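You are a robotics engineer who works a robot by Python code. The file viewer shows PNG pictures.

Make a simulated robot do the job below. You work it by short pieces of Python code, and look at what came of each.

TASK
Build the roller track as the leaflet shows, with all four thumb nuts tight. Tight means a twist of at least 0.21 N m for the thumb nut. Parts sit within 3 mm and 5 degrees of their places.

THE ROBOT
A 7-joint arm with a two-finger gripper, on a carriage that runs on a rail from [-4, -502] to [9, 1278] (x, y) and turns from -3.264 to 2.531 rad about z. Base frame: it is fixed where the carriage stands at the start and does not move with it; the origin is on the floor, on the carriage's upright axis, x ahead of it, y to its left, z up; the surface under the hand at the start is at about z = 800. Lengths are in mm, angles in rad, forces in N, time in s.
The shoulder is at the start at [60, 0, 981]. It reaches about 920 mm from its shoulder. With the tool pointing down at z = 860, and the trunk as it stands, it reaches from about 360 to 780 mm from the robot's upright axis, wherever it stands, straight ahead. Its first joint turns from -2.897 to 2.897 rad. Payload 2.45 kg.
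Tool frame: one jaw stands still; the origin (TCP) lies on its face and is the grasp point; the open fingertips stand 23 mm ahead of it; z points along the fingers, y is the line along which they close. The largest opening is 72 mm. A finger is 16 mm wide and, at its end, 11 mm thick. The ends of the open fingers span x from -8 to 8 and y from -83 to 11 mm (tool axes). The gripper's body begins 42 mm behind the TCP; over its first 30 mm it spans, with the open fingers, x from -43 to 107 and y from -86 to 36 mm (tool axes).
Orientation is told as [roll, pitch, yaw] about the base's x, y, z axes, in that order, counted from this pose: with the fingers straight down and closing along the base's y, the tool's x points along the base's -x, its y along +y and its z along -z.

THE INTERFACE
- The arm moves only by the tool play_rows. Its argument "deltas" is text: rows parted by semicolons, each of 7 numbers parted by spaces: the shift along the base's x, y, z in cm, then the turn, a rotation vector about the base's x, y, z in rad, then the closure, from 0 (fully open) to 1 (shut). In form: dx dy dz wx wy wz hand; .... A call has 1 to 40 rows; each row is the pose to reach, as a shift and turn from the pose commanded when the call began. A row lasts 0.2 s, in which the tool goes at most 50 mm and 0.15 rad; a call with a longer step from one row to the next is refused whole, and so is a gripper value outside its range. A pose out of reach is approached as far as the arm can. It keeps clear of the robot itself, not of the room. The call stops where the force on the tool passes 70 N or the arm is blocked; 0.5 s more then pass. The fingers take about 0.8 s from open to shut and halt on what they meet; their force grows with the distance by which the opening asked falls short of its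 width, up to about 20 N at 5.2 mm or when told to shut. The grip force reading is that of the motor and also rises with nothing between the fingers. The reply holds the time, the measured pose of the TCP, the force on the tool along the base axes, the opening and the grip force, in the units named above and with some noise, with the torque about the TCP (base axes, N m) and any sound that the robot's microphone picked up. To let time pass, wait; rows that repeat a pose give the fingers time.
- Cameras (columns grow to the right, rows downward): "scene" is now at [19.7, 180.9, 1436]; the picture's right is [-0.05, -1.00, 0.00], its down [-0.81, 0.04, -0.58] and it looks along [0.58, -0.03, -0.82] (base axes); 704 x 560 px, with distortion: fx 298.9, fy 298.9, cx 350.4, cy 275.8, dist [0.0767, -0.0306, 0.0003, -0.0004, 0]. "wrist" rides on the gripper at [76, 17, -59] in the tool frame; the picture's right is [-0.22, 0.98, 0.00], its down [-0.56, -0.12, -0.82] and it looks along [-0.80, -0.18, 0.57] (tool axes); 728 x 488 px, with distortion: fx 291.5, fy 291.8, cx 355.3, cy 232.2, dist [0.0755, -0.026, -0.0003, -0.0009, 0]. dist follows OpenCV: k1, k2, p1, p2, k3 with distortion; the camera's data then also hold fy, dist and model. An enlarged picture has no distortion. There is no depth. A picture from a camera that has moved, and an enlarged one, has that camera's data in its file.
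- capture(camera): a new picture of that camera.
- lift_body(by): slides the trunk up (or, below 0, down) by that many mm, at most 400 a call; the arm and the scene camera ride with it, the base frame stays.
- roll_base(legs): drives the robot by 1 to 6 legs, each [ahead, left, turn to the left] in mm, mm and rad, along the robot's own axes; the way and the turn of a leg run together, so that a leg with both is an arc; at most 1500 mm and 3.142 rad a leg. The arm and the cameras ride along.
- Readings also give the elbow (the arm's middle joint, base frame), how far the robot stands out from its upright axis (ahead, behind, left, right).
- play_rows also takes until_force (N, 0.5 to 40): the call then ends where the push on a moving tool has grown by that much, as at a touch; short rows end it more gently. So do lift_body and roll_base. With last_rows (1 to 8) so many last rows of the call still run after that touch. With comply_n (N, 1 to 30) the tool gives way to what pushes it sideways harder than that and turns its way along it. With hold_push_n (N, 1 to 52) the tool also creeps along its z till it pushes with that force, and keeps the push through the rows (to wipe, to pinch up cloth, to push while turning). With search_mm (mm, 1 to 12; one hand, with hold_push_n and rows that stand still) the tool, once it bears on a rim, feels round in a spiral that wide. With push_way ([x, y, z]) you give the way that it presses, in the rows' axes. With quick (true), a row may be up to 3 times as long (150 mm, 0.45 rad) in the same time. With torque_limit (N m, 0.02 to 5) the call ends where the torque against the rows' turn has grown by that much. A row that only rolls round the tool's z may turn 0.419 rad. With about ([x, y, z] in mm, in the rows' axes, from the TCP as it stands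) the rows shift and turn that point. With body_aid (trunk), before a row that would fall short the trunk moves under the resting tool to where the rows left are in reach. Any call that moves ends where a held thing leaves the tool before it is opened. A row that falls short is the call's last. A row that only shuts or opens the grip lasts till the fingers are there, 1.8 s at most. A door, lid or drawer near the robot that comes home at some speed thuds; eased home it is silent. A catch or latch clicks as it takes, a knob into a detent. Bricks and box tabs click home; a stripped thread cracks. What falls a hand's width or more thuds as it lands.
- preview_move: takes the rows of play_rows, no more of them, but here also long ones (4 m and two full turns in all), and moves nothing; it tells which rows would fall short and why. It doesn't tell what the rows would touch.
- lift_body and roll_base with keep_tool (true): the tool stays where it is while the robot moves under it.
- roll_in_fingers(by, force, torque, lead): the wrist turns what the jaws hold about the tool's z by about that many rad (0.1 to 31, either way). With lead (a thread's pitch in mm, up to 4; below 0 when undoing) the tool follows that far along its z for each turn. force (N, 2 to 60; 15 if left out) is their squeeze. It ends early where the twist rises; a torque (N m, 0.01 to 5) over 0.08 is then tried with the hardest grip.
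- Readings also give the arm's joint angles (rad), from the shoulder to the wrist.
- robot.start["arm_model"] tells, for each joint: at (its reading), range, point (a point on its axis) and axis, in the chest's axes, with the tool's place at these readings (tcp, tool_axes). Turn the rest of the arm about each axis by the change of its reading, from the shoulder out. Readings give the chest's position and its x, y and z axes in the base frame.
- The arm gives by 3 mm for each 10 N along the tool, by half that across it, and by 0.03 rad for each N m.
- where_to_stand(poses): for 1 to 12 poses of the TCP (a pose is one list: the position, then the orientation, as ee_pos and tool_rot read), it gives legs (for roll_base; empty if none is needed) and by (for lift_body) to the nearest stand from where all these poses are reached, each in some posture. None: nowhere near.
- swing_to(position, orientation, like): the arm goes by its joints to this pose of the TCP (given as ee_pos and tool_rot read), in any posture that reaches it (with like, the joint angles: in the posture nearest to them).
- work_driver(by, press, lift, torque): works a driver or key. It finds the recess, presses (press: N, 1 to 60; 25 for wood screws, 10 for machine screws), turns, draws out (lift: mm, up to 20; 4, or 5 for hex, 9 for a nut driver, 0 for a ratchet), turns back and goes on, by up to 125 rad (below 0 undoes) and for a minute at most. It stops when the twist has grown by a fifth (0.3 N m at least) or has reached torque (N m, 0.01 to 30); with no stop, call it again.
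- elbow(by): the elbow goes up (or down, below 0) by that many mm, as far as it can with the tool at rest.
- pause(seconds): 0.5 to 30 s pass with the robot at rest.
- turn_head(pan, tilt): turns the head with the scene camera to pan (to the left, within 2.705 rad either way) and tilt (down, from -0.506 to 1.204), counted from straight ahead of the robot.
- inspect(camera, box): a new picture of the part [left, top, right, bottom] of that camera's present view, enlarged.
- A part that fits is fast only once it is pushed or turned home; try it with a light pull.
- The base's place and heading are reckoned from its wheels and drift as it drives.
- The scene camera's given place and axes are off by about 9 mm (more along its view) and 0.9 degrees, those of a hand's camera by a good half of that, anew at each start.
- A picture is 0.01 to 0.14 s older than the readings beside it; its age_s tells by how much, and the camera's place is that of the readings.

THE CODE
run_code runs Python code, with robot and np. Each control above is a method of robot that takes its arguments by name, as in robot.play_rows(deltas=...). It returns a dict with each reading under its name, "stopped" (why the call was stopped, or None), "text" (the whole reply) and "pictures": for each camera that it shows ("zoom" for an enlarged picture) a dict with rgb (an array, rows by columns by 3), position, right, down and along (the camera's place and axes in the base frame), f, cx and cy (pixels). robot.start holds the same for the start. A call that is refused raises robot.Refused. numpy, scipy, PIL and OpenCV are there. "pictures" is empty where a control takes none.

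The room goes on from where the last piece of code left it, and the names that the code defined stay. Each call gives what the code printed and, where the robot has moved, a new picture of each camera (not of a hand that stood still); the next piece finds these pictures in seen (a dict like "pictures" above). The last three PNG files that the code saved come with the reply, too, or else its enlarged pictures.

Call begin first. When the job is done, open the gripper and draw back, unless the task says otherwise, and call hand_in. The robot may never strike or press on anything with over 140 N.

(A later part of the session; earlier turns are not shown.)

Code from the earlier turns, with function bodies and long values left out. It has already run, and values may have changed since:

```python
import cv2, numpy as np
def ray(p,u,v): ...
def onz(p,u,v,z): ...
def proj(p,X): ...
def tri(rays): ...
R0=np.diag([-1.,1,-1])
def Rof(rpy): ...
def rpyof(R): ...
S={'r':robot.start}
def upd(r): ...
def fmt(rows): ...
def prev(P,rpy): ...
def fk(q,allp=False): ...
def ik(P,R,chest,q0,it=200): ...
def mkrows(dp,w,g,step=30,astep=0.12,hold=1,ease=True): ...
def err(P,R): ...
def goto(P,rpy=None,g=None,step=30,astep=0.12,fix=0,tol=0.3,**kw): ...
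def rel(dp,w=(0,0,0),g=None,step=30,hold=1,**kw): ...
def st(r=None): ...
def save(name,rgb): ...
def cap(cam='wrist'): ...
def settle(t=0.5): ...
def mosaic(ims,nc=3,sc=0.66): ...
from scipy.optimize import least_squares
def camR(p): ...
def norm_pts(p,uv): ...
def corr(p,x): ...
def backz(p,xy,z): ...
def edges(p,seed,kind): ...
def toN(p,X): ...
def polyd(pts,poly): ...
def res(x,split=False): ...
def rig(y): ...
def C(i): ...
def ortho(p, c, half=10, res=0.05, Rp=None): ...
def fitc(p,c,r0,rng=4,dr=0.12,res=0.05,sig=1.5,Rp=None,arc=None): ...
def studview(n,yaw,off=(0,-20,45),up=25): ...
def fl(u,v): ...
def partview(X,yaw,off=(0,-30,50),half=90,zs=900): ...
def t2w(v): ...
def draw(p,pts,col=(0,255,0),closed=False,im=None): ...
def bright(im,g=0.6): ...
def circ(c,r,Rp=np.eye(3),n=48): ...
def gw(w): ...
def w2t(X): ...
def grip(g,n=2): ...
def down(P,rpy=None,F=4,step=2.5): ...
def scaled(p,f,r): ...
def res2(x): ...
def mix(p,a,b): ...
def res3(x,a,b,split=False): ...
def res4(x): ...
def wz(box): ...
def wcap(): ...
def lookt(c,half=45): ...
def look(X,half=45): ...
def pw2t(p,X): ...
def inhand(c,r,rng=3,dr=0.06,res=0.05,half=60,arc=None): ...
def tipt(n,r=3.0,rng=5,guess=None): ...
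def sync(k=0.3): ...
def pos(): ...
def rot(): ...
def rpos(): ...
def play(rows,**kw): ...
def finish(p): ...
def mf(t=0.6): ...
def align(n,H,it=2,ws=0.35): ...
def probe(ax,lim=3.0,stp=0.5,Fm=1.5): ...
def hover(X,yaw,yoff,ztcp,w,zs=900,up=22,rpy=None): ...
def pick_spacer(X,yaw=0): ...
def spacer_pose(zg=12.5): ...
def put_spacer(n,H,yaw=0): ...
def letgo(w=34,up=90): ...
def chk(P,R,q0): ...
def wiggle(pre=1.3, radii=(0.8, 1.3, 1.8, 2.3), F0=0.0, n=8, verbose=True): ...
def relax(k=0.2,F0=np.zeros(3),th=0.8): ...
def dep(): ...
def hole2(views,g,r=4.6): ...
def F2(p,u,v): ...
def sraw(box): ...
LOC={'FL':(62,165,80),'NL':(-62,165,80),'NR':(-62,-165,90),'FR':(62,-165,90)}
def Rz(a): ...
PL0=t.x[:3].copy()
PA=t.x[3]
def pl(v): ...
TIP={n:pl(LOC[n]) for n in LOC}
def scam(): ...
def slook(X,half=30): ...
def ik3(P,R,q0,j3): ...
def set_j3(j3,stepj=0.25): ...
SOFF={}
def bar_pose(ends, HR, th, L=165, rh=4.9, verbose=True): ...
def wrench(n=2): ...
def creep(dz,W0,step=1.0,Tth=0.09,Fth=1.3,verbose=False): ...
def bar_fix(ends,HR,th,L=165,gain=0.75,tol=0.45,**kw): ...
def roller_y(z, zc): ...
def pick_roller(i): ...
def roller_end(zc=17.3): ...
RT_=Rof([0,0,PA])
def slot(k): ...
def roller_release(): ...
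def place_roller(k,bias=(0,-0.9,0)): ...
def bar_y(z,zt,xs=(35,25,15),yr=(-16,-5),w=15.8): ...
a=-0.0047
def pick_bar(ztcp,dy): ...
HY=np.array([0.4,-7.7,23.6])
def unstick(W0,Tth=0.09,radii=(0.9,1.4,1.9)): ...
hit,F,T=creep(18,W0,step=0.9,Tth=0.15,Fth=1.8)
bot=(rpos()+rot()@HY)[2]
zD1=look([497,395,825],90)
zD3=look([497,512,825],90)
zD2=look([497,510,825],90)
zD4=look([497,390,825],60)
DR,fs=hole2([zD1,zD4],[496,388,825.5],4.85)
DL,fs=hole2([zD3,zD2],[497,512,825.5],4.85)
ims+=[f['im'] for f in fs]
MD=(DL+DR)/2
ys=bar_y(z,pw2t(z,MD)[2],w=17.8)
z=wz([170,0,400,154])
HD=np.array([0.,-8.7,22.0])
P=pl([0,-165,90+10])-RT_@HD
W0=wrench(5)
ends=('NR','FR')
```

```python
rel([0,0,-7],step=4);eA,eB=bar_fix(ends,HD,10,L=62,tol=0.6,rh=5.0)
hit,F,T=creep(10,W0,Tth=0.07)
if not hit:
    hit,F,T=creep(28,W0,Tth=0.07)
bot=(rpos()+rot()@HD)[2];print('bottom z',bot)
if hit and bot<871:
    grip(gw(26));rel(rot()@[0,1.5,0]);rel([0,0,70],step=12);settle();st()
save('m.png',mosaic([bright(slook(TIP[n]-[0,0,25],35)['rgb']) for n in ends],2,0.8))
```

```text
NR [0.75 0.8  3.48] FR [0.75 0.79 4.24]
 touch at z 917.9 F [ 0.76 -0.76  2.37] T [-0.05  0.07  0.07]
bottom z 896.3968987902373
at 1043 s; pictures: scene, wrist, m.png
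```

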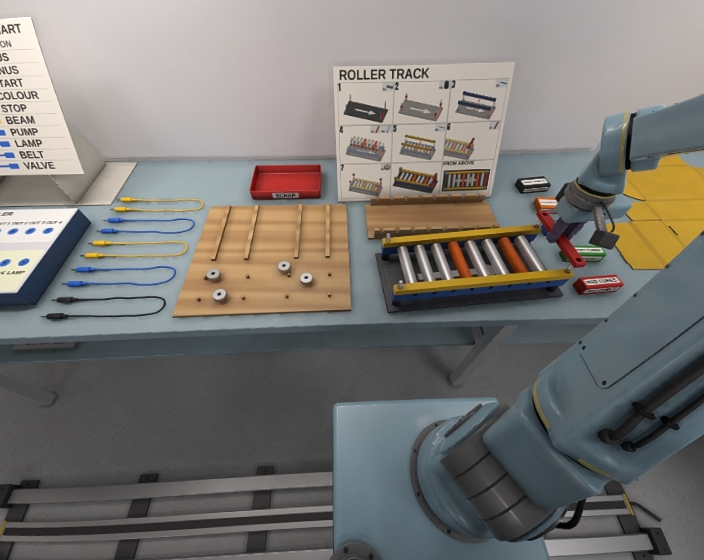

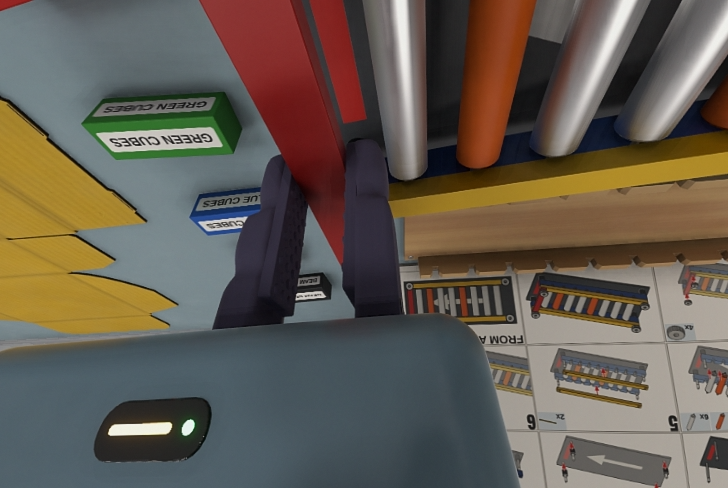

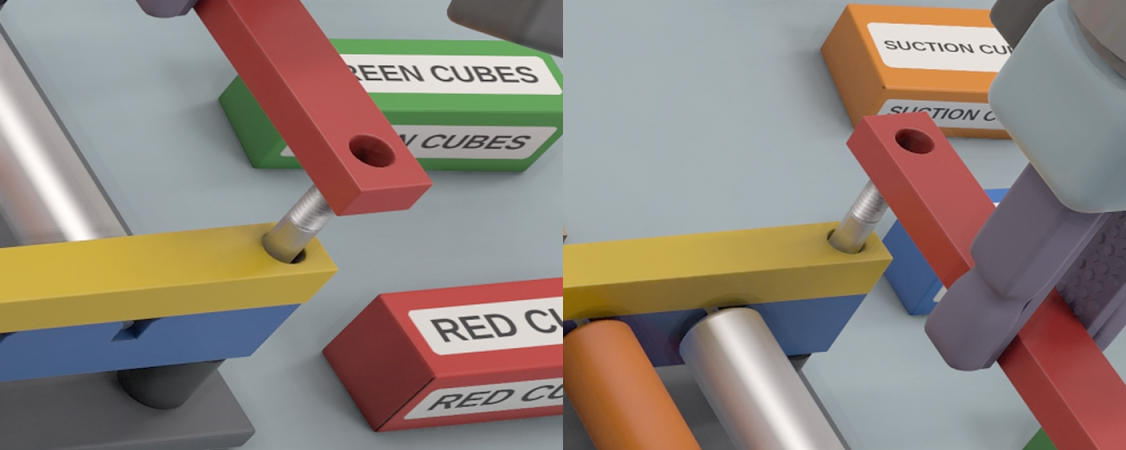

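```python
def ease(W0,Tth=0.05):
    for i in range(2):
        F,T=wrench(2);F=F-W0[0];T=T-W0[1];print('  ease',F,T)
        if np.linalg.norm(T[:2])<Tth and F[2]<0.8: return True
        n=np.linalg.norm(F[:2])
        if n<0.45: break
        rel(np.r_[0.9*F[:2]/n,0],hold=0)
    return unstick(W0,Tth)
for it in range(5):
    ease(W0)
    hit,F,T=creep((pos()+rot()@HD)[2]-866,W0,Tth=0.07)
    bot=(rpos()+rot()@HD)[2];print('bottom z',bot)
    if bot<871: break
if hit and bot<871:
    grip(gw(26));rel(rot()@[0,1.5,0]);rel([0,0,70],step=12);settle();st()
save('m.png',mosaic([bright(slook(TIP[n]-[0,0,25],35)['rgb']) for n in ends],2,0.8))
```

```text
ease [ 1.06 -0.9   2.33] [-0.03  0.09  0.06]
  ease [ 0.19 -0.06 -0.09] [-0.01  0.02 -0.  ]
 touch at z 900.1 F [-0.02  0.2   2.62] T [-0.04  0.11  0.01]
bottom z 878.7965432641856
  ease [ 0.19 -0.14  2.65] [-0.03  0.06  0.01]
  circle 0.9 [-0.23 -0.23  1.2 ] [-0.01 -0.03  0.07]
  circle 1.4 [ 1.13 -0.41  0.22] [0.01 0.   0.01]
 touch at z 889.2 F [-0.13 -0.05  5.42] T [-0.01  0.11  0.02]
bottom z 867.9965780669054
t 1075.5 pos [434.2, -135.6, 959.5] rot [0.001, 0.0, 0.07] F [-0.1, -0.9, -0.8] T [0.02, -0.03, -0.03] w 26.3 0.0 q [1.031, 0.319, 0.59, 1.857, -0.536, 1.204, -0.763]
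   > mean force: [-0.04, 0.07, 0.14]
at 1076 s; pictures: scene, wrist, m.png
```

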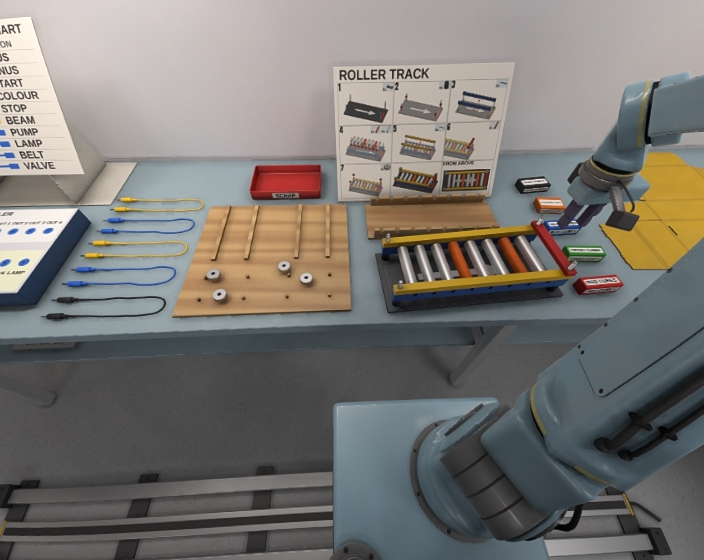

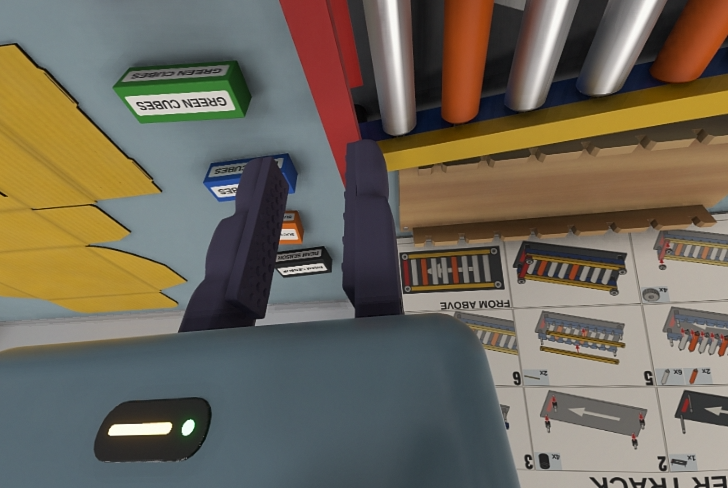

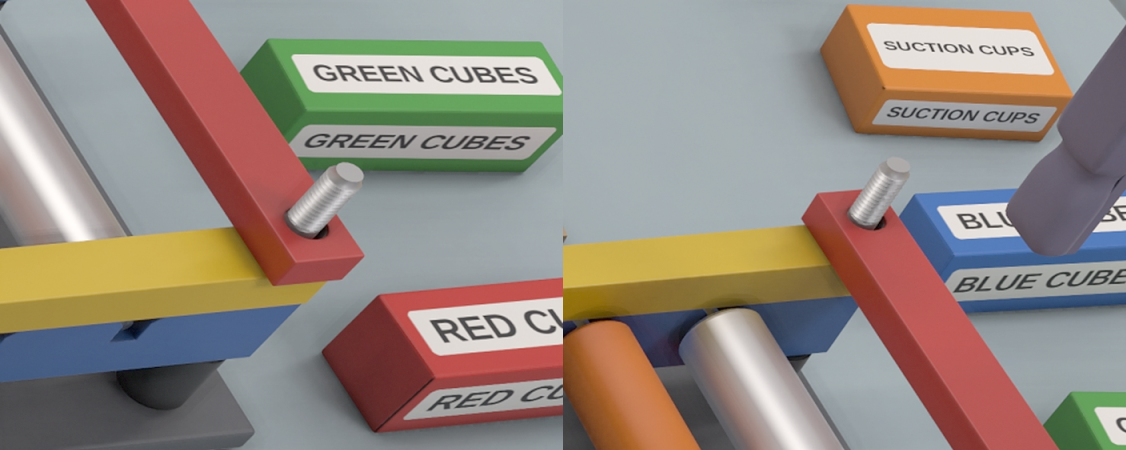

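```python
goto([430,100,960],[0,0,0],g=gw(50));
N1=np.array([413.5,366,825.]);N2=np.array([449.5,416.5,825.]);N3=np.array([436,566,825.]);N4=np.array([381,543,825.])
goto([400,385,940]);goto([413,392,872]);settle();st()
z=look(N1-[0,0,5],75);f=fitc(z,N1,4.0,rng=4,dr=0.25);g=fitc(z,N1,13.5,rng=4,dr=0.12,res=0.1);print(f['X'],f['r'],g['X'],g['r']);zN1=z;save('a.png',bright(z['rgb'])[::-1,::-1])
goto([345,380,848]);settle();st();z=look(N1-[0,0,8],60);zN2=z;f2=fitc(z,N1,f['r'],rng=4,dr=0.05);print(f2['X'],f2['r'],tri([f['ray'],f2['ray']]));save('b.png',bright(z['rgb'])[::-1,::-1])
save('m.png',mosaic([f['im'],g['im'],f2['im']],3,1))
```

```text
t 1082.9 pos [412.7, 390.5, 872.5] rot [-0.003, -0.003, -0.001] F [0.3, -0.8, 0.2] T [-0.01, 0.01, -0.01] w 50.0 0.0 q [-0.119, 0.532, 0.775, 1.939, -0.759, 1.011, 0.883]
   > mean force: [-0.48, -0.17, 0.17]
[415.59 367.3  825.  ] 4.312500000000001 [415.6 367.3 825. ] 12.579999999999998
t 1085.0 pos [344.8, 379.7, 847.9] rot [-0.003, -0.003, -0.001] F [0.3, 1.1, 0.0] T [0.04, 0.01, 0.02] w 50.0 0.0 q [-0.162, 0.457, 0.778, 2.157, -0.716, 0.826, 1.063]
   > mean force: [-0.36, 0.04, -0.35]
[415.44 364.77 825.  ] 4.096875000000001 (array([416.67, 365.58, 823.84]), [1.1768608213355942, 1.1768608213356107])
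at 1085 s; pictures: scene, wrist, a.png, b.png, m.png
```

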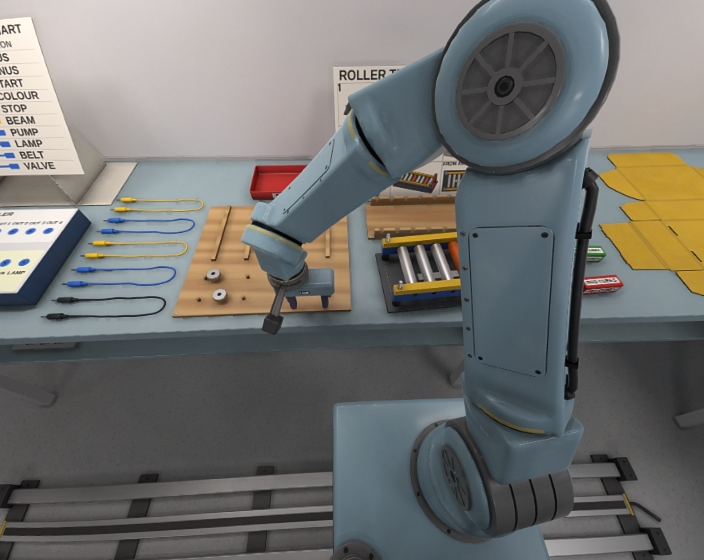

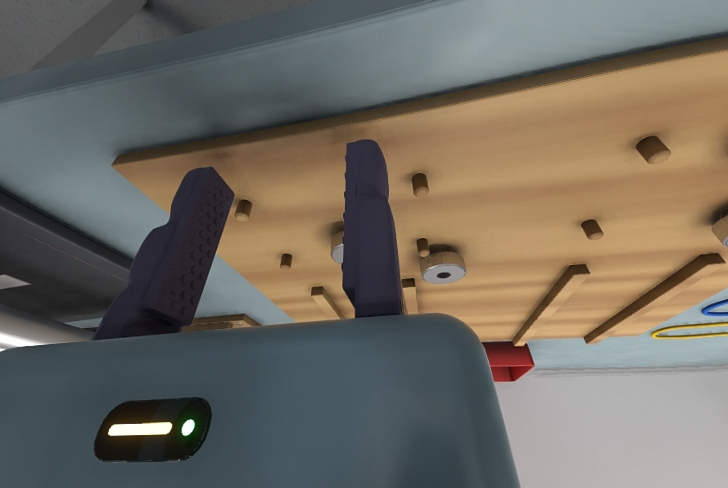

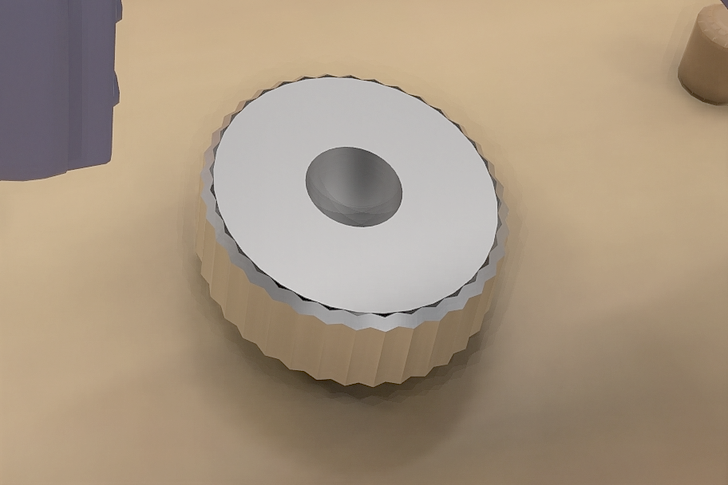

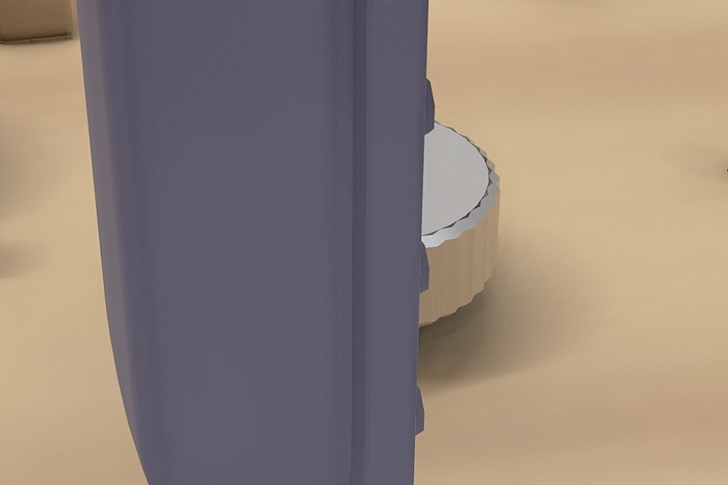

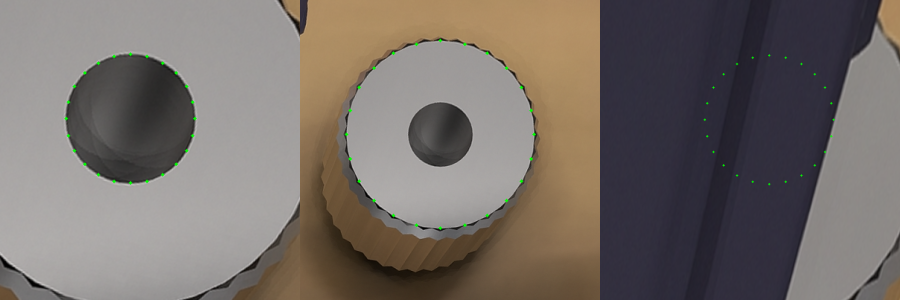

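```python
goto([345,345,848]);settle()
z=look(N1-[0,0,8],45);zN2=z;g2=fitc(z,[415.6,366.5,825],12.5,rng=4,dr=0.05,res=0.1);print(g2['X'],g2['r'],tri([g['ray'],g2['ray']]))
im=bright(z['rgb'],0.45)
for h,r_,c in [(1,14,(0,255,0)),(10,14,(255,0,0)),(17,8,(0,255,255))]: im=draw(z,circ(g2['X']-[0,0,h],r_)[10:40],c,im=im)
save('b.png',im[::-1,::-1])
```

```text
[412.33 366.15 825.  ] 12.424999999999997 (array([417.7 , 366.16, 821.82]), [0.11683362719480686, 0.116833627194726])
at 1086 s; pictures: scene, wrist, b.png
```

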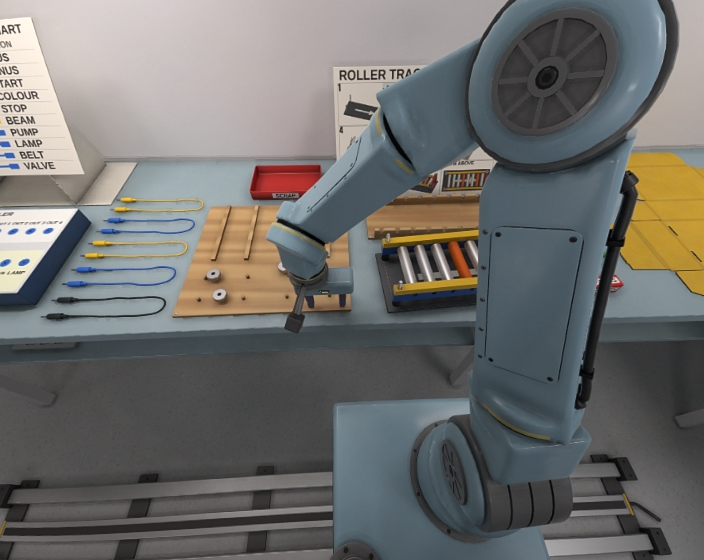

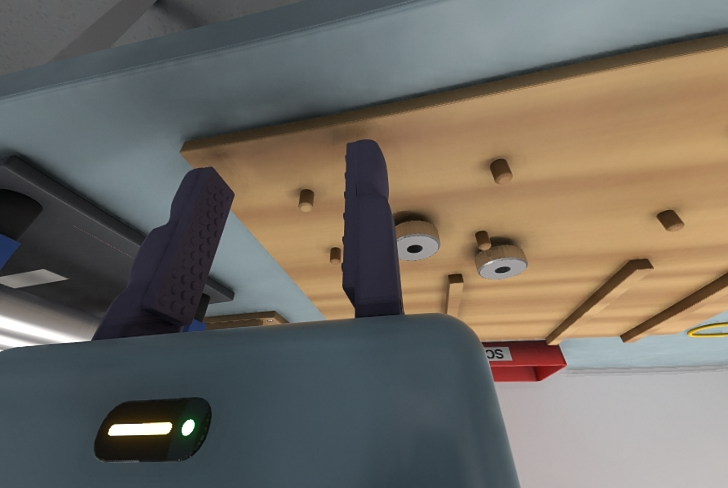

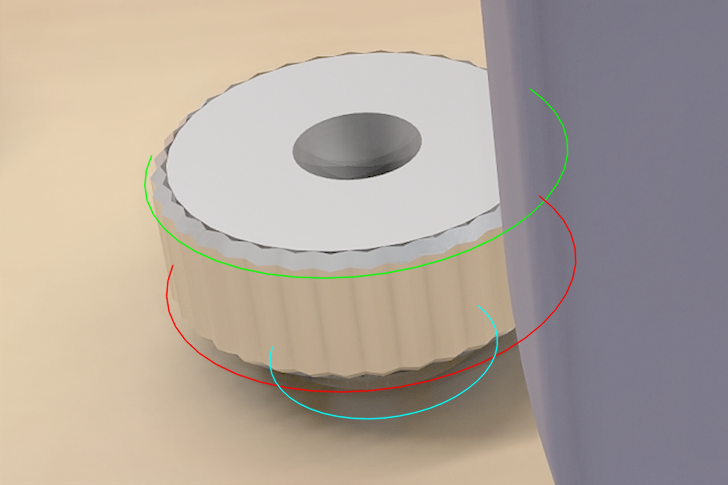

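```python
def nutfit(c,rng=4,half=85):
    z=lookt(c,half);f=fitc(z['T'],c,4.45,rng=rng,dr=0.06,Rp=R0)
    g=fitc(z['T'],f['X'],f['r']*12.58/4.31,rng=1.0,dr=0.02,res=0.1,Rp=R0);g['S']=scaled(z['T'],g,12.95);g['z']=z;g['b']=f;return g
def pick_nut(X,yaw=0,w=38):
    X=np.array(X,float);X[2]=822.2
    hover(X,yaw,-16.5,835.7,w,zs=900,up=22)
    c=w2t(X);g=nutfit(c,6);print('hover',g['X'],round(g['r'],2),g['S']);ims=[g['im']]
    assert abs(g['r']-12.95)<0.35
    d=rot()@(g['X']-[0,-16.5,13.5]);rel([d[0],d[1],0])
    r=rel([0,0,835.7-pos()[2]],step=2.5,until_force=4);settle();assert not r['stopped']
    g=nutfit(np.array([0,-16.5,13.5]));print('down',g['X'],round(g['r'],2),g['S']);t=(g['X']+g['S'])/2
    d=rot()@(t-[0,-14.5,13.5]);rel([d[0],d[1],0])
    grip(1.0);rel([0,0,20],step=7);goto([pos()[0],pos()[1],960]);settle();st()
    g=nutfit(np.array([0,-13.5,13.5]));print('held',g['X'],round(g['r'],2),g['S']);ims.append(g['im']);save('m.png',mosaic(ims,2,1));save('b.png',bright(g['z']['rgb']))
    return g
goto([345,345,900]);g=pick_nut([417.5,366.3,822])
```

```text
hover [ -0.7  -16.78  35.41] 12.91 [ -0.95 -16.9   35.75]
down [ -0.76 -17.15  13.5 ] 13.01 [ -0.42 -16.98  13.14]
t 1098.8 pos [417.0, 380.5, 959.6] rot [-0.001, 0.002, 0.0] F [-1.0, 0.4, -1.0] T [0.02, 0.01, 0.02] w 26.6 20.2 q [-0.023, 0.408, 0.852, 1.819, -0.693, 1.264, 0.648]
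   > mean force: [-0.25, -0.19, -0.43]
held [  0.28 -14.    13.5 ] 13.07 [  0.94 -13.7   12.79]
at 1099 s; pictures: scene, wrist, m.png, b.png
```

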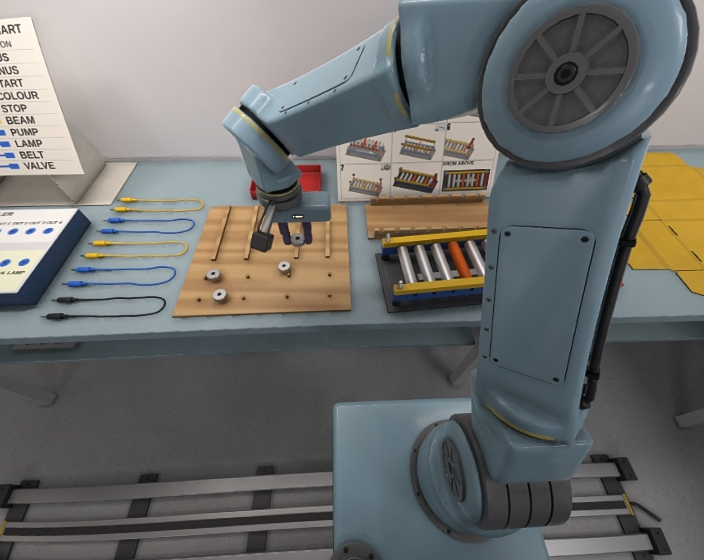

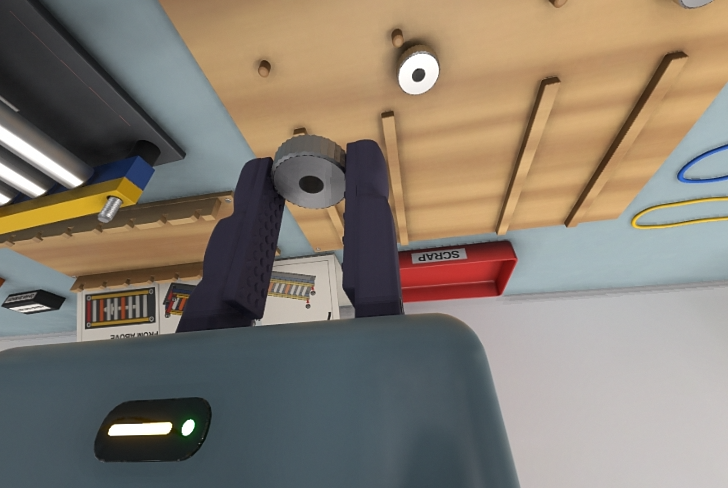

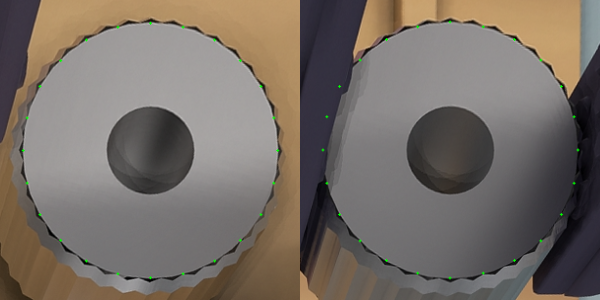

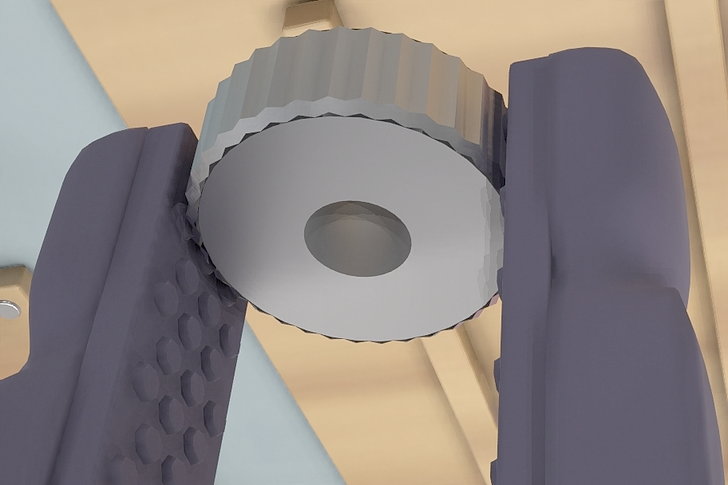

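```python
def nut_over(n,H,yaw):
    R=Rof([0,0,yaw]);P=TIP[n]-R@(H+[0,0,27])
    goto([pos()[0],pos()[1],965]);goto([P[0],P[1],965],[0,0,yaw/2]);goto([P[0],P[1],965],R);goto(P,R)
    gap,f=align(n,H,it=3)
    rel([0,0,-(gap-4)],step=10);settle()
def nut_depth(n,H): return TIP[n][2]-(rpos()+rot()@H)[2]
HN=np.array([0.8,-13.75,27.0])
nut_over('FL',HN,2.2);W0=wrench(3)
r=rel([0,0,-16],step=0.8,until_force=2.5);print('depth',nut_depth('FL',HN),wrench(2));st()
save('a.png',bright(slook(TIP['FL'],25)['rgb']))
```

```text
tip [  1.37 -12.5   53.52] [  0.78 -12.76  54.48] move [ -0.72  -1.01 -26.85]
tip [  0.47 -13.2   53.56] [ -0.12 -13.46  54.53] move [ -0.7    0.12 -26.9 ]
tip [  1.91 -13.36  54.36] [  1.33 -13.62  55.33] move [  0.3   -0.96 -27.7 ]
STOPPED: stopped in row 7: the force on the tool changed by as much as was asked; the commanded pose now lies on the row's line, as far along as the tool got
depth -0.6526873745632429 (array([ 0.15, -0.27,  0.2 ]), array([ 0.  , -0.01,  0.01]))
t 1115.1 pos [464.5, 178.1, 916.3] rot [0.001, 0.001, 2.198] F [-0.6, 0.1, 0.1] T [0.01, -0.03, 0.0] w 26.6 19.4 q [0.747, 0.572, 1.285, 2.032, -0.986, 1.218, -1.677]
   > mean force: [0.13, -0.3, 0.15]
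at 1115 s; pictures: scene, wrist, a.png
```

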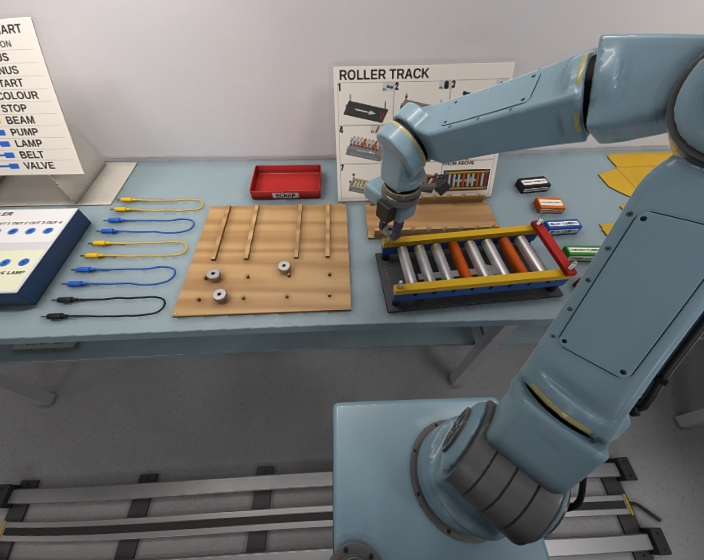

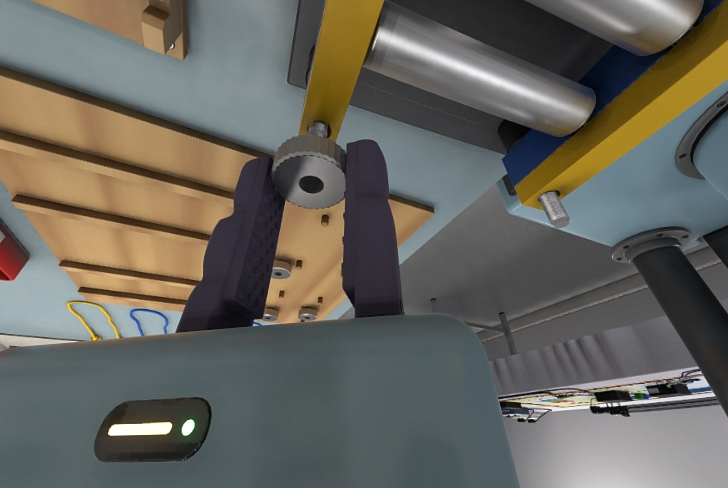

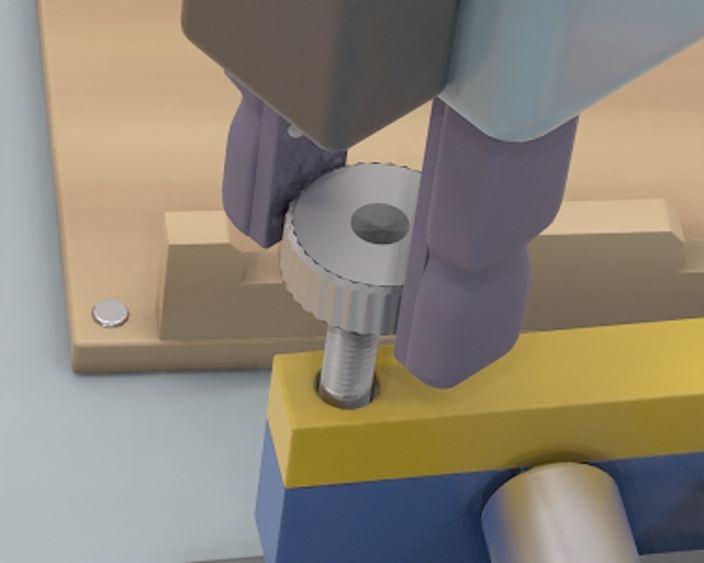

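```python
def nut_scene(n,ztop):
    g=np.r_[TIP[n][:2],ztop];z=slook(g,25);f=fitc(z,g+SOFF[n],4.45,rng=3,dr=0.04,sig=3);return f['X']-SOFF[n]-g,f,z
e,f,z=nut_scene('FL',rpos()[2]-13);print(e,f['r'])
r=play([[0,0,0,0,0,0,1.0]]*3,hold_push_n=4,search_mm=2);st();print('depth',nut_depth('FL',HN),wrench(2))
e,f,z=nut_scene('FL',rpos()[2]-13);print(e,f['r']);save('a.png',bright(z['rgb']))
g=nutfit(np.array([0,-13.5,13.5]));print('held',g['X'],round(g['r'],2),g['S']);save('b.png',bright(g['z']['rgb']))
```

```text
[ 0.86 -1.85  0.  ] 4.347
STOPPED: stopped in row 3: it sank and bears again, or is held from two sides; the commanded pose is now the measured one
t 1119.8 pos [465.0, 178.5, 902.9] rot [0.003, 0.001, 2.204] F [-0.5, 0.3, 0.2] T [0.03, -0.04, -0.07] w 26.1 19.8 q [0.723, 0.59, 1.258, 2.051, -1.002, 1.183, -1.648]
   > mean force: [-0.37, 0.0, 1.3]
   > joints allow a turn about the tool's z of: [5.236, -1.396]
   > the tool went since the first touch: [-0.1, 1.4, -13.5]
   > stopped in row 3: it sank and bears again, or is held from two sides; the commanded pose is now the measured one
depth 12.7747045522475 (array([-0.04,  0.2 ,  0.11]), array([-0.01, -0.01, -0.03]))
[-0.14 -0.03  0.  ] 4.372
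held [  0.23 -13.75  13.5 ] 13.28 [  1.97 -12.98  11.66]
at 1121 s; pictures: scene, wrist, a.png, b.png
```

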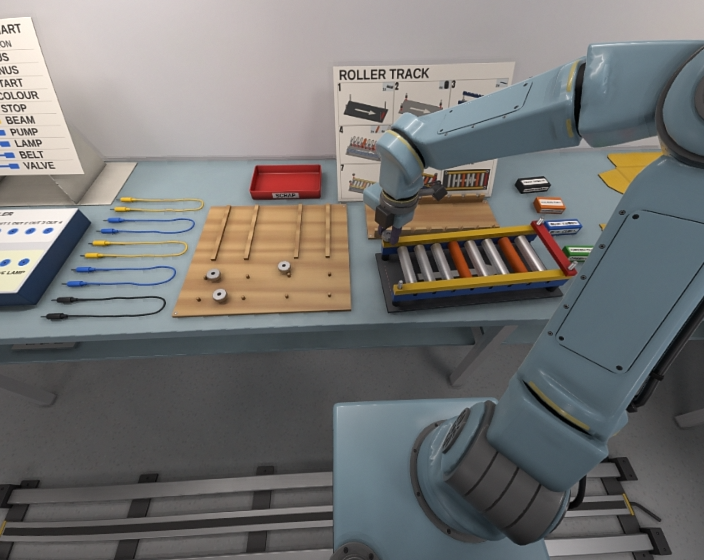

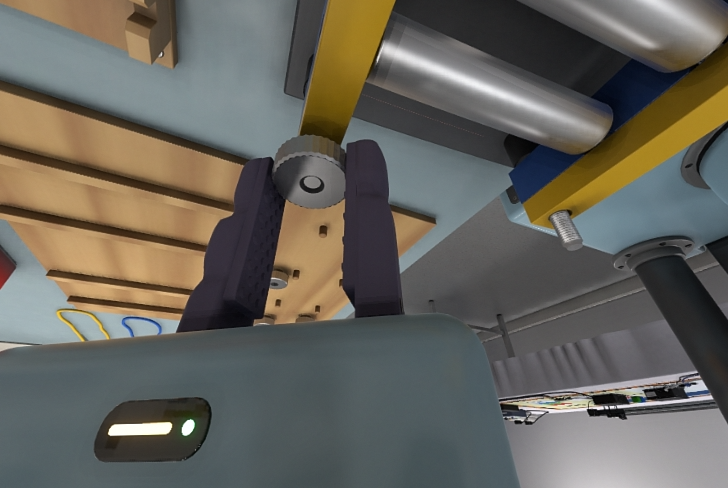

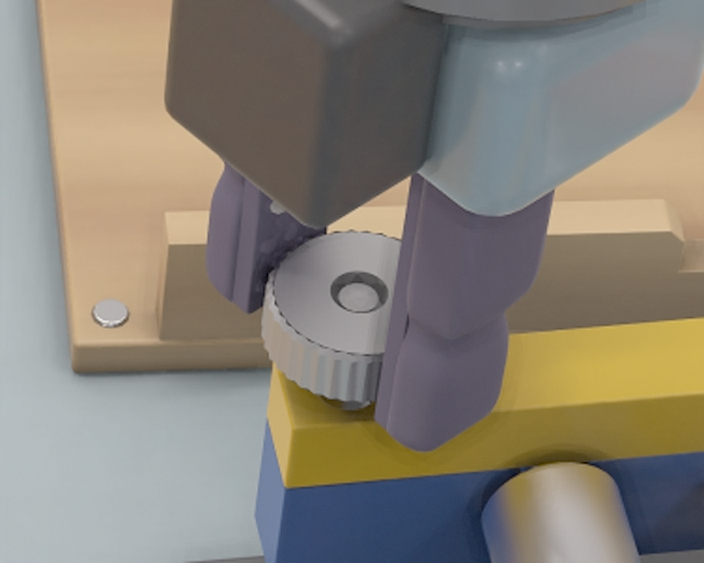

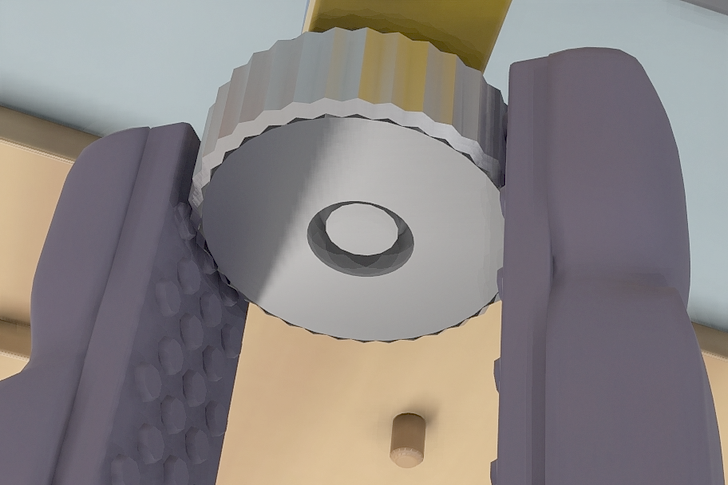

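```python
def roll(by,**kw):
    r=upd(robot.roll_in_fingers(by=by,**kw));sync(1);S['g']=gw(r['gripper_width']);st();return r
z0=rpos()[2]
r=roll(12.5,force=15,lead=1.25,torque=0.3);print(r['stopped'],rpos()[2]-z0)
settle();z=lookt([0,-17,13],85);save('b.png',bright(z['rgb']));save('a.png',bright(slook(TIP['FL'],25)['rgb']))
```

```text
t 1163.4 pos [481.6, 175.1, 901.7] rot [0.01, -0.007, -2.902] F [-0.2, 1.5, -0.5] T [-0.04, -0.04, -0.05] w 26.1 19.8 q [-0.34, 0.325, -0.194, 1.995, -0.192, 0.976, 2.751]
   > mean force: [-0.6, 0.68, -0.2]
   > fingers rolled: 5.568
   > strokes: 5
   > stopped: the arm has no room for the strokes
the arm has no room for the strokes -1.1999999999999318
at 1164 s; pictures: scene, wrist, b.png, a.png
```

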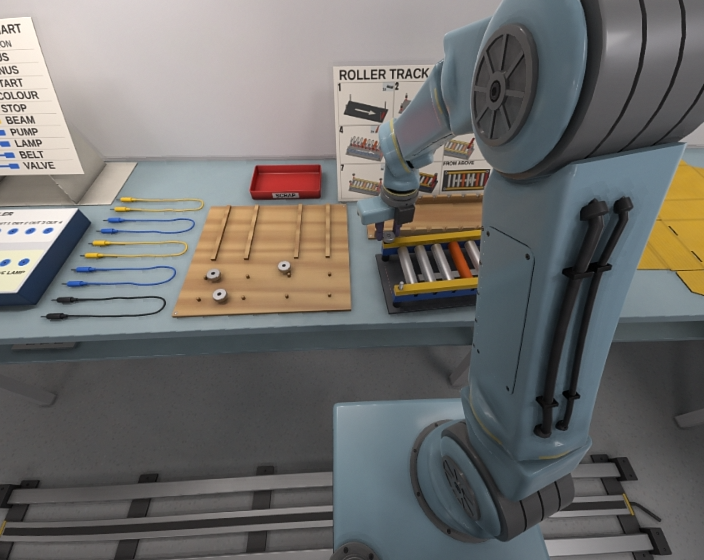

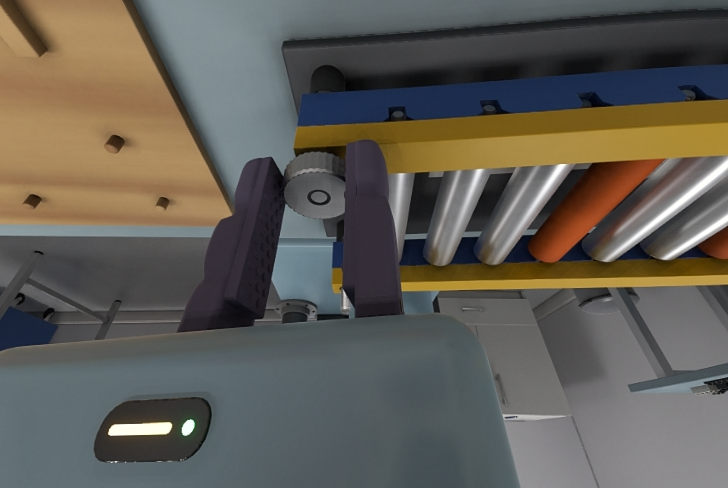

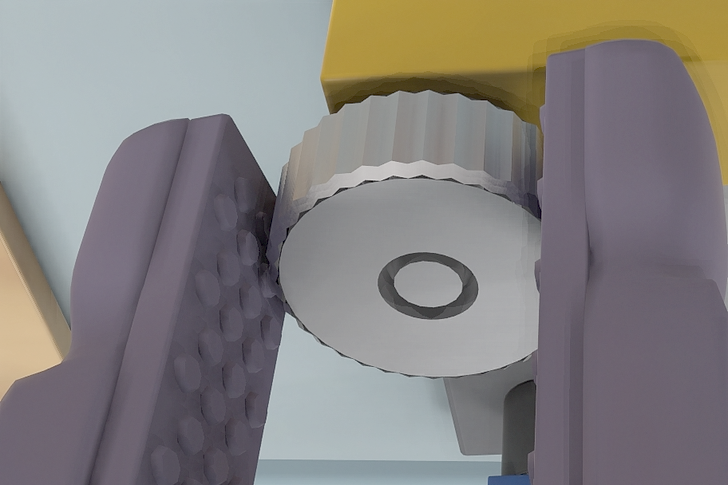

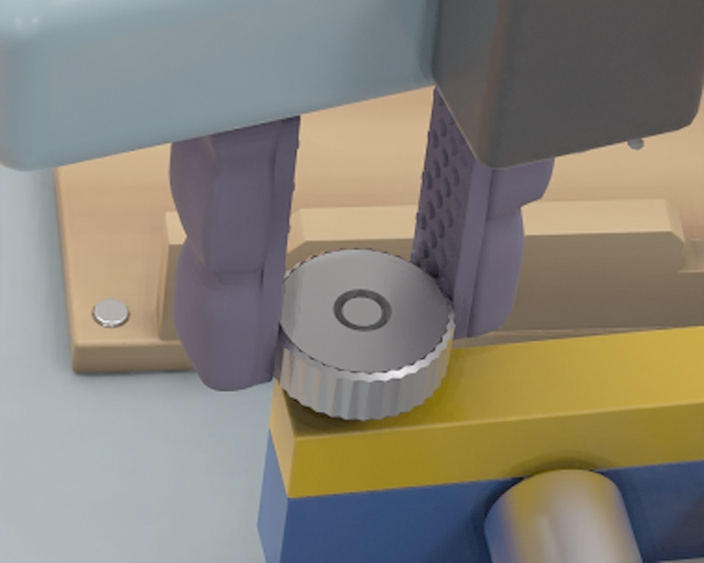

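```python
grip(gw(40));rel(rot()@[0,2,0],hold=0);rel([0,0,45],step=10);goto([470,200,950],[0,0,-1.5]);set_j3(0.6);settle();st()
ims=[];NEW={}
for n in ('FL','NL','NR','FR'):
    z=slook(TIP[n],25);f=fitc(z,TIP[n],3.0,rng=4,dr=0.06,sig=3);NEW[n]=f['X']-SOFF[n];print(n,f['X']-TIP[n]-SOFF[n],round(f['r'],2));ims.append(f['im'])
save('m.png',mosaic(ims,4,1))
```

```text
t 1173.9 pos [468.8, 199.8, 950.2] rot [-0.002, 0.0, -1.497] F [0.7, 0.2, 0.7] T [-0.01, 0.0, 0.03] w 40.4 0.0 q [0.211, 0.274, 0.543, 1.943, -0.476, 1.138, 1.597]
   > mean force: [0.29, 0.29, 0.25]
FL [3.85 1.2  0.  ] 2.81
NL [-2.9  -1.18  0.  ] 2.98
NR [-1.39  2.    0.  ] 2.91
FR [-0.32  0.05  0.  ] 2.92
at 1174 s; pictures: scene, wrist, m.png
```

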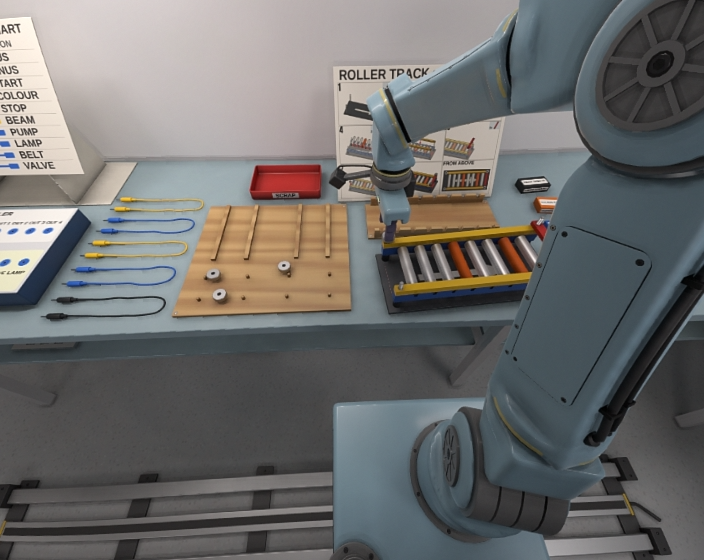

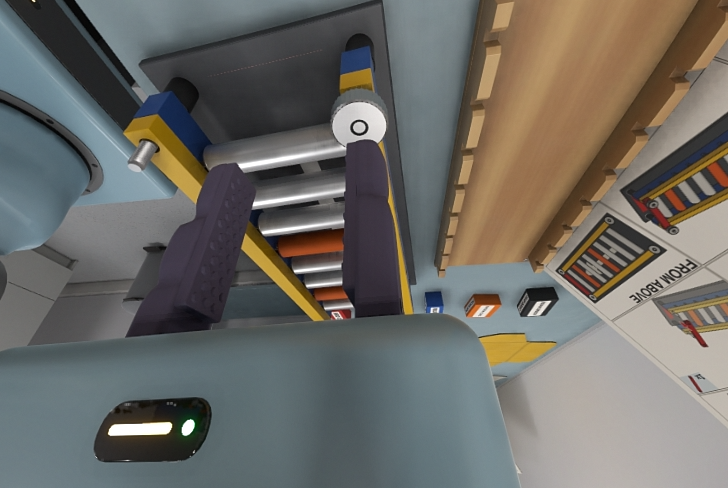

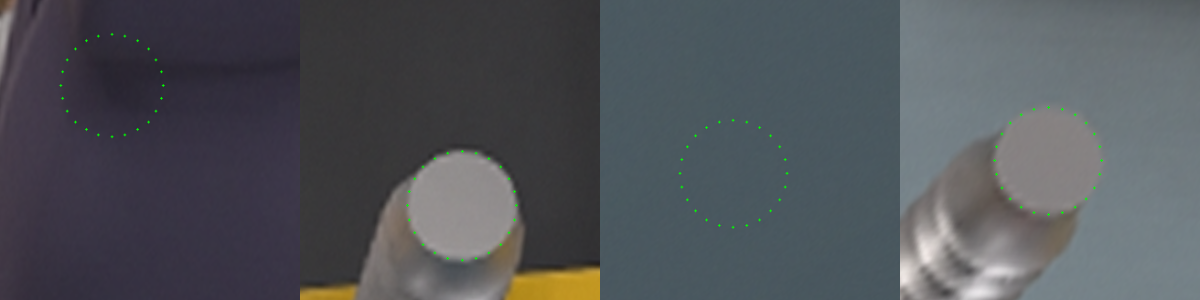

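```python
PL_START=(PL0.copy(),PA);TIP0={n:TIP[n].copy() for n in TIP}
def refit_plate(meas):
    global PL0,PA,TIP
    t=least_squares(lambda x:np.concatenate([(np.r_[x[:2],PL0[2]]+Rz(x[2])@LOC[n]-meas[n])[:2] for n in meas]),[*PL0[:2],PA])
    PL0=np.r_[t.x[:2],PL0[2]];PA=t.x[2];TIP={n:pl(LOC[n]) for n in LOC}
    print('plate shift',(PL0-PL_START[0])[:2],'turn deg',np.degrees(PA-PL_START[1]).round(2),'res',t.fun)
refit_plate({n:NEW[n] for n in('NL','FR')})
def nut_top(n,ztop):
    # nut's top centre in the tool frame
    c=w2t(np.r_[TIP[n][:2],ztop]);z=lookt(c,85)
    g=fitc(z['T'],c,12.95,rng=4,dr=0.035,res=0.1,Rp=R0,arc=(-np.pi*0.15,np.pi*1.15) if False else None);g['S']=scaled(z['T'],g,12.95);g['z']=z;return g
def pose_at(n,yaw,ztop,yoff):
    R=Rof([0,0,yaw]);return np.r_[TIP[n][:2],ztop]-R@[0,yoff,13.0],R
def orbit(dyaw,c_t,dz=0,g=None,astep=0.14):
    # rows that turn the hand about the vertical through the tool point c_t
    g=S['g'] if g is None else g
    a_=rot()@c_t;n=int(np.ceil(abs(dyaw)/astep));rows=[]
    for i in range(1,n+1):
        t=dyaw*i/n;d=a_-Rz(t)@a_+[0,0,dz*i/n];rows.append([*(d/10),0,0,t,g])
    return rows
ZT={'FL':888.6}
P,R=pose_at('FL',0,ZT['FL'],-17);goto(P+[0,0,45],R,g=gw(35));P,R=pose_at('FL',1.9,ZT['FL'],-17);goto(P+[0,0,25],R);settle()
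g=nut_top('FL',ZT['FL']);print(g['X'],g['r'],g['S']);d=rot()@(g['X']-[0,-17,13]);rel([d[0],d[1],0]);r=rel([0,0,d[2]],step=3,until_force=4);settle();st()
g2=nut_top('FL',ZT['FL']);print(g2['X'],g2['r'],g2['S']);save('m.png',mosaic([g['im'],g2['im']],2,1))
```

```text
plate shift [-1.61 -0.56] turn deg 0.46 res [-0.01  0.01  0.01 -0.01]
[  1.06 -15.66  37.78] 12.796749999999998 [  0.22 -16.06  38.97]
t 1185.7 pos [456.8, 179.9, 901.6] rot [0.004, 0.002, 1.897] F [0.4, 1.1, -0.3] T [-0.05, 0.01, -0.02] w 35.3 0.0 q [0.724, 0.557, 1.244, 2.073, -0.962, 1.152, -1.347]
   > mean force: [0.01, 0.2, -0.22]
[ -0.18 -16.94  13.15] 12.771749999999997 [ -1.17 -17.42  14.19]
at 1186 s; pictures: scene, wrist, m.png
```

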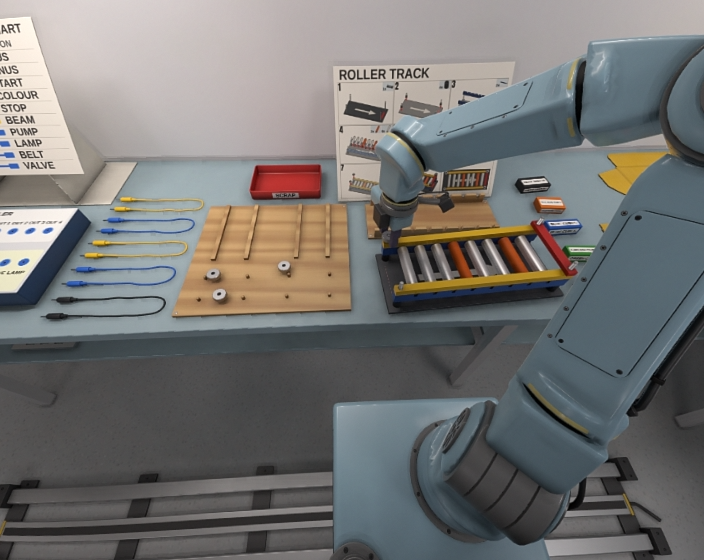

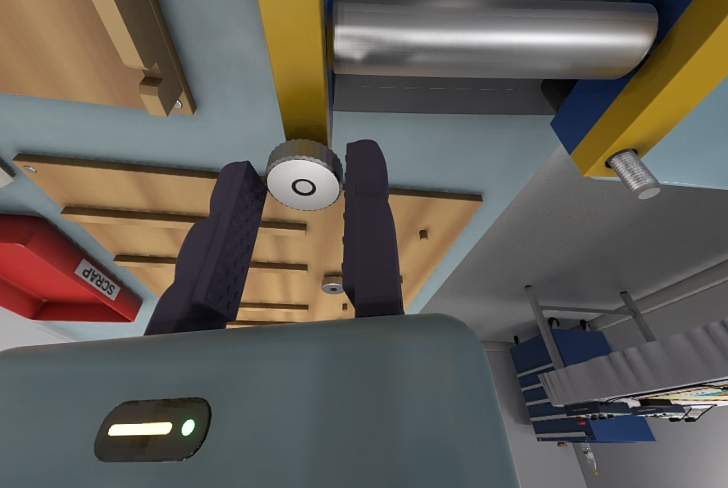

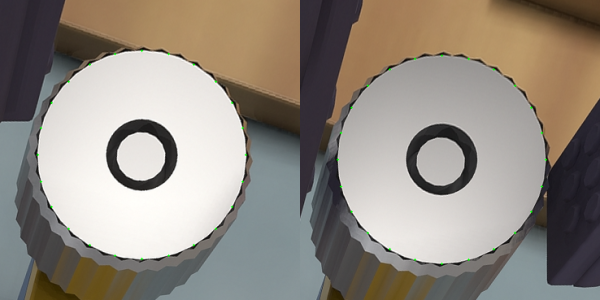

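```python
t=(g2['X']+g2['S'])/2;d=rot()@(t-[0,-14.0,13]);rel(d,hold=0);print(mf())
grip(1.0);print(wrench(2),S['r']['gripper_width'])
g3=nutfit(np.array([0,-13.5,13.2]));print(g3['X'],g3['r'],g3['S'])
ct=np.array([0,-13.5,18.0])
def turn(dyaw,ct,astep=0.12,**kw):
    n=int(np.ceil(abs(dyaw)/astep));rows=[[0,0,0,0,0,dyaw*i/n,S['g']] for i in range(1,n+1)]
    return play(rows,about=(rot()@ct).tolist(),**kw)
def ctr(ct=np.array([0,-13.5,13.0])): return rpos()+Rof(S['r']['tool_rot'])@ct
print(ctr())
for i in range(3):
    r=turn(-0.7,ct,comply_n=1.5);st();print(ctr(),wrench(1))
```

```text
[-0.09 -0.09 -0.2 ]
(array([ 2.79,  1.08, -0.1 ]), array([-0.01, -0.01, -0.01])) 27.0
[ -0.01 -13.84  13.2 ] 12.940986589327142 [ -0.06 -13.86  13.25]
[472.27 186.49 888.27]
t 1190.4 pos [460.3, 191.9, 900.3] rot [0.003, -0.003, 1.183] F [1.0, 2.8, -0.7] T [0.04, 0.03, 0.04] w 27.0 19.7 q [0.604, 0.475, 1.075, 2.058, -0.817, 1.072, -0.707]
   > joints allow a turn about the tool's z of: [4.189, -2.443]
[472.78 186.85 887.26] (array([0.92, 3.25, 0.18]), array([0.05, 0.03, 0.07]))
t 1192.5 pos [466.4, 197.7, 900.7] rot [0.002, -0.005, 0.484] F [3.3, 1.9, 0.0] T [0.04, -0.02, 0.11] w 27.0 19.3 q [0.464, 0.417, 0.892, 2.035, -0.695, 1.021, -0.096]
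   > joints allow a turn about the tool's z of: [3.491, -3.142]
[472.73 185.8  887.67] (array([ 3.26,  1.55, -0.2 ]), array([ 0.02, -0.03,  0.05]))
t 1194.8 pos [475.0, 199.3, 900.5] rot [0.005, -0.001, -0.221] F [0.9, 0.2, -0.5] T [0.0, -0.02, 0.0] w 27.0 19.8 q [0.323, 0.386, 0.703, 2.005, -0.592, 1.002, 0.51]
   > joints allow a turn about the tool's z of: [2.793, -3.84]
[472.07 186.19 887.43] (array([ 1.04, -0.16, -0.04]), array([-0.02, -0.02,  0.04]))
at 1195 s; pictures: scene, wrist, 1537_zoom.png
```

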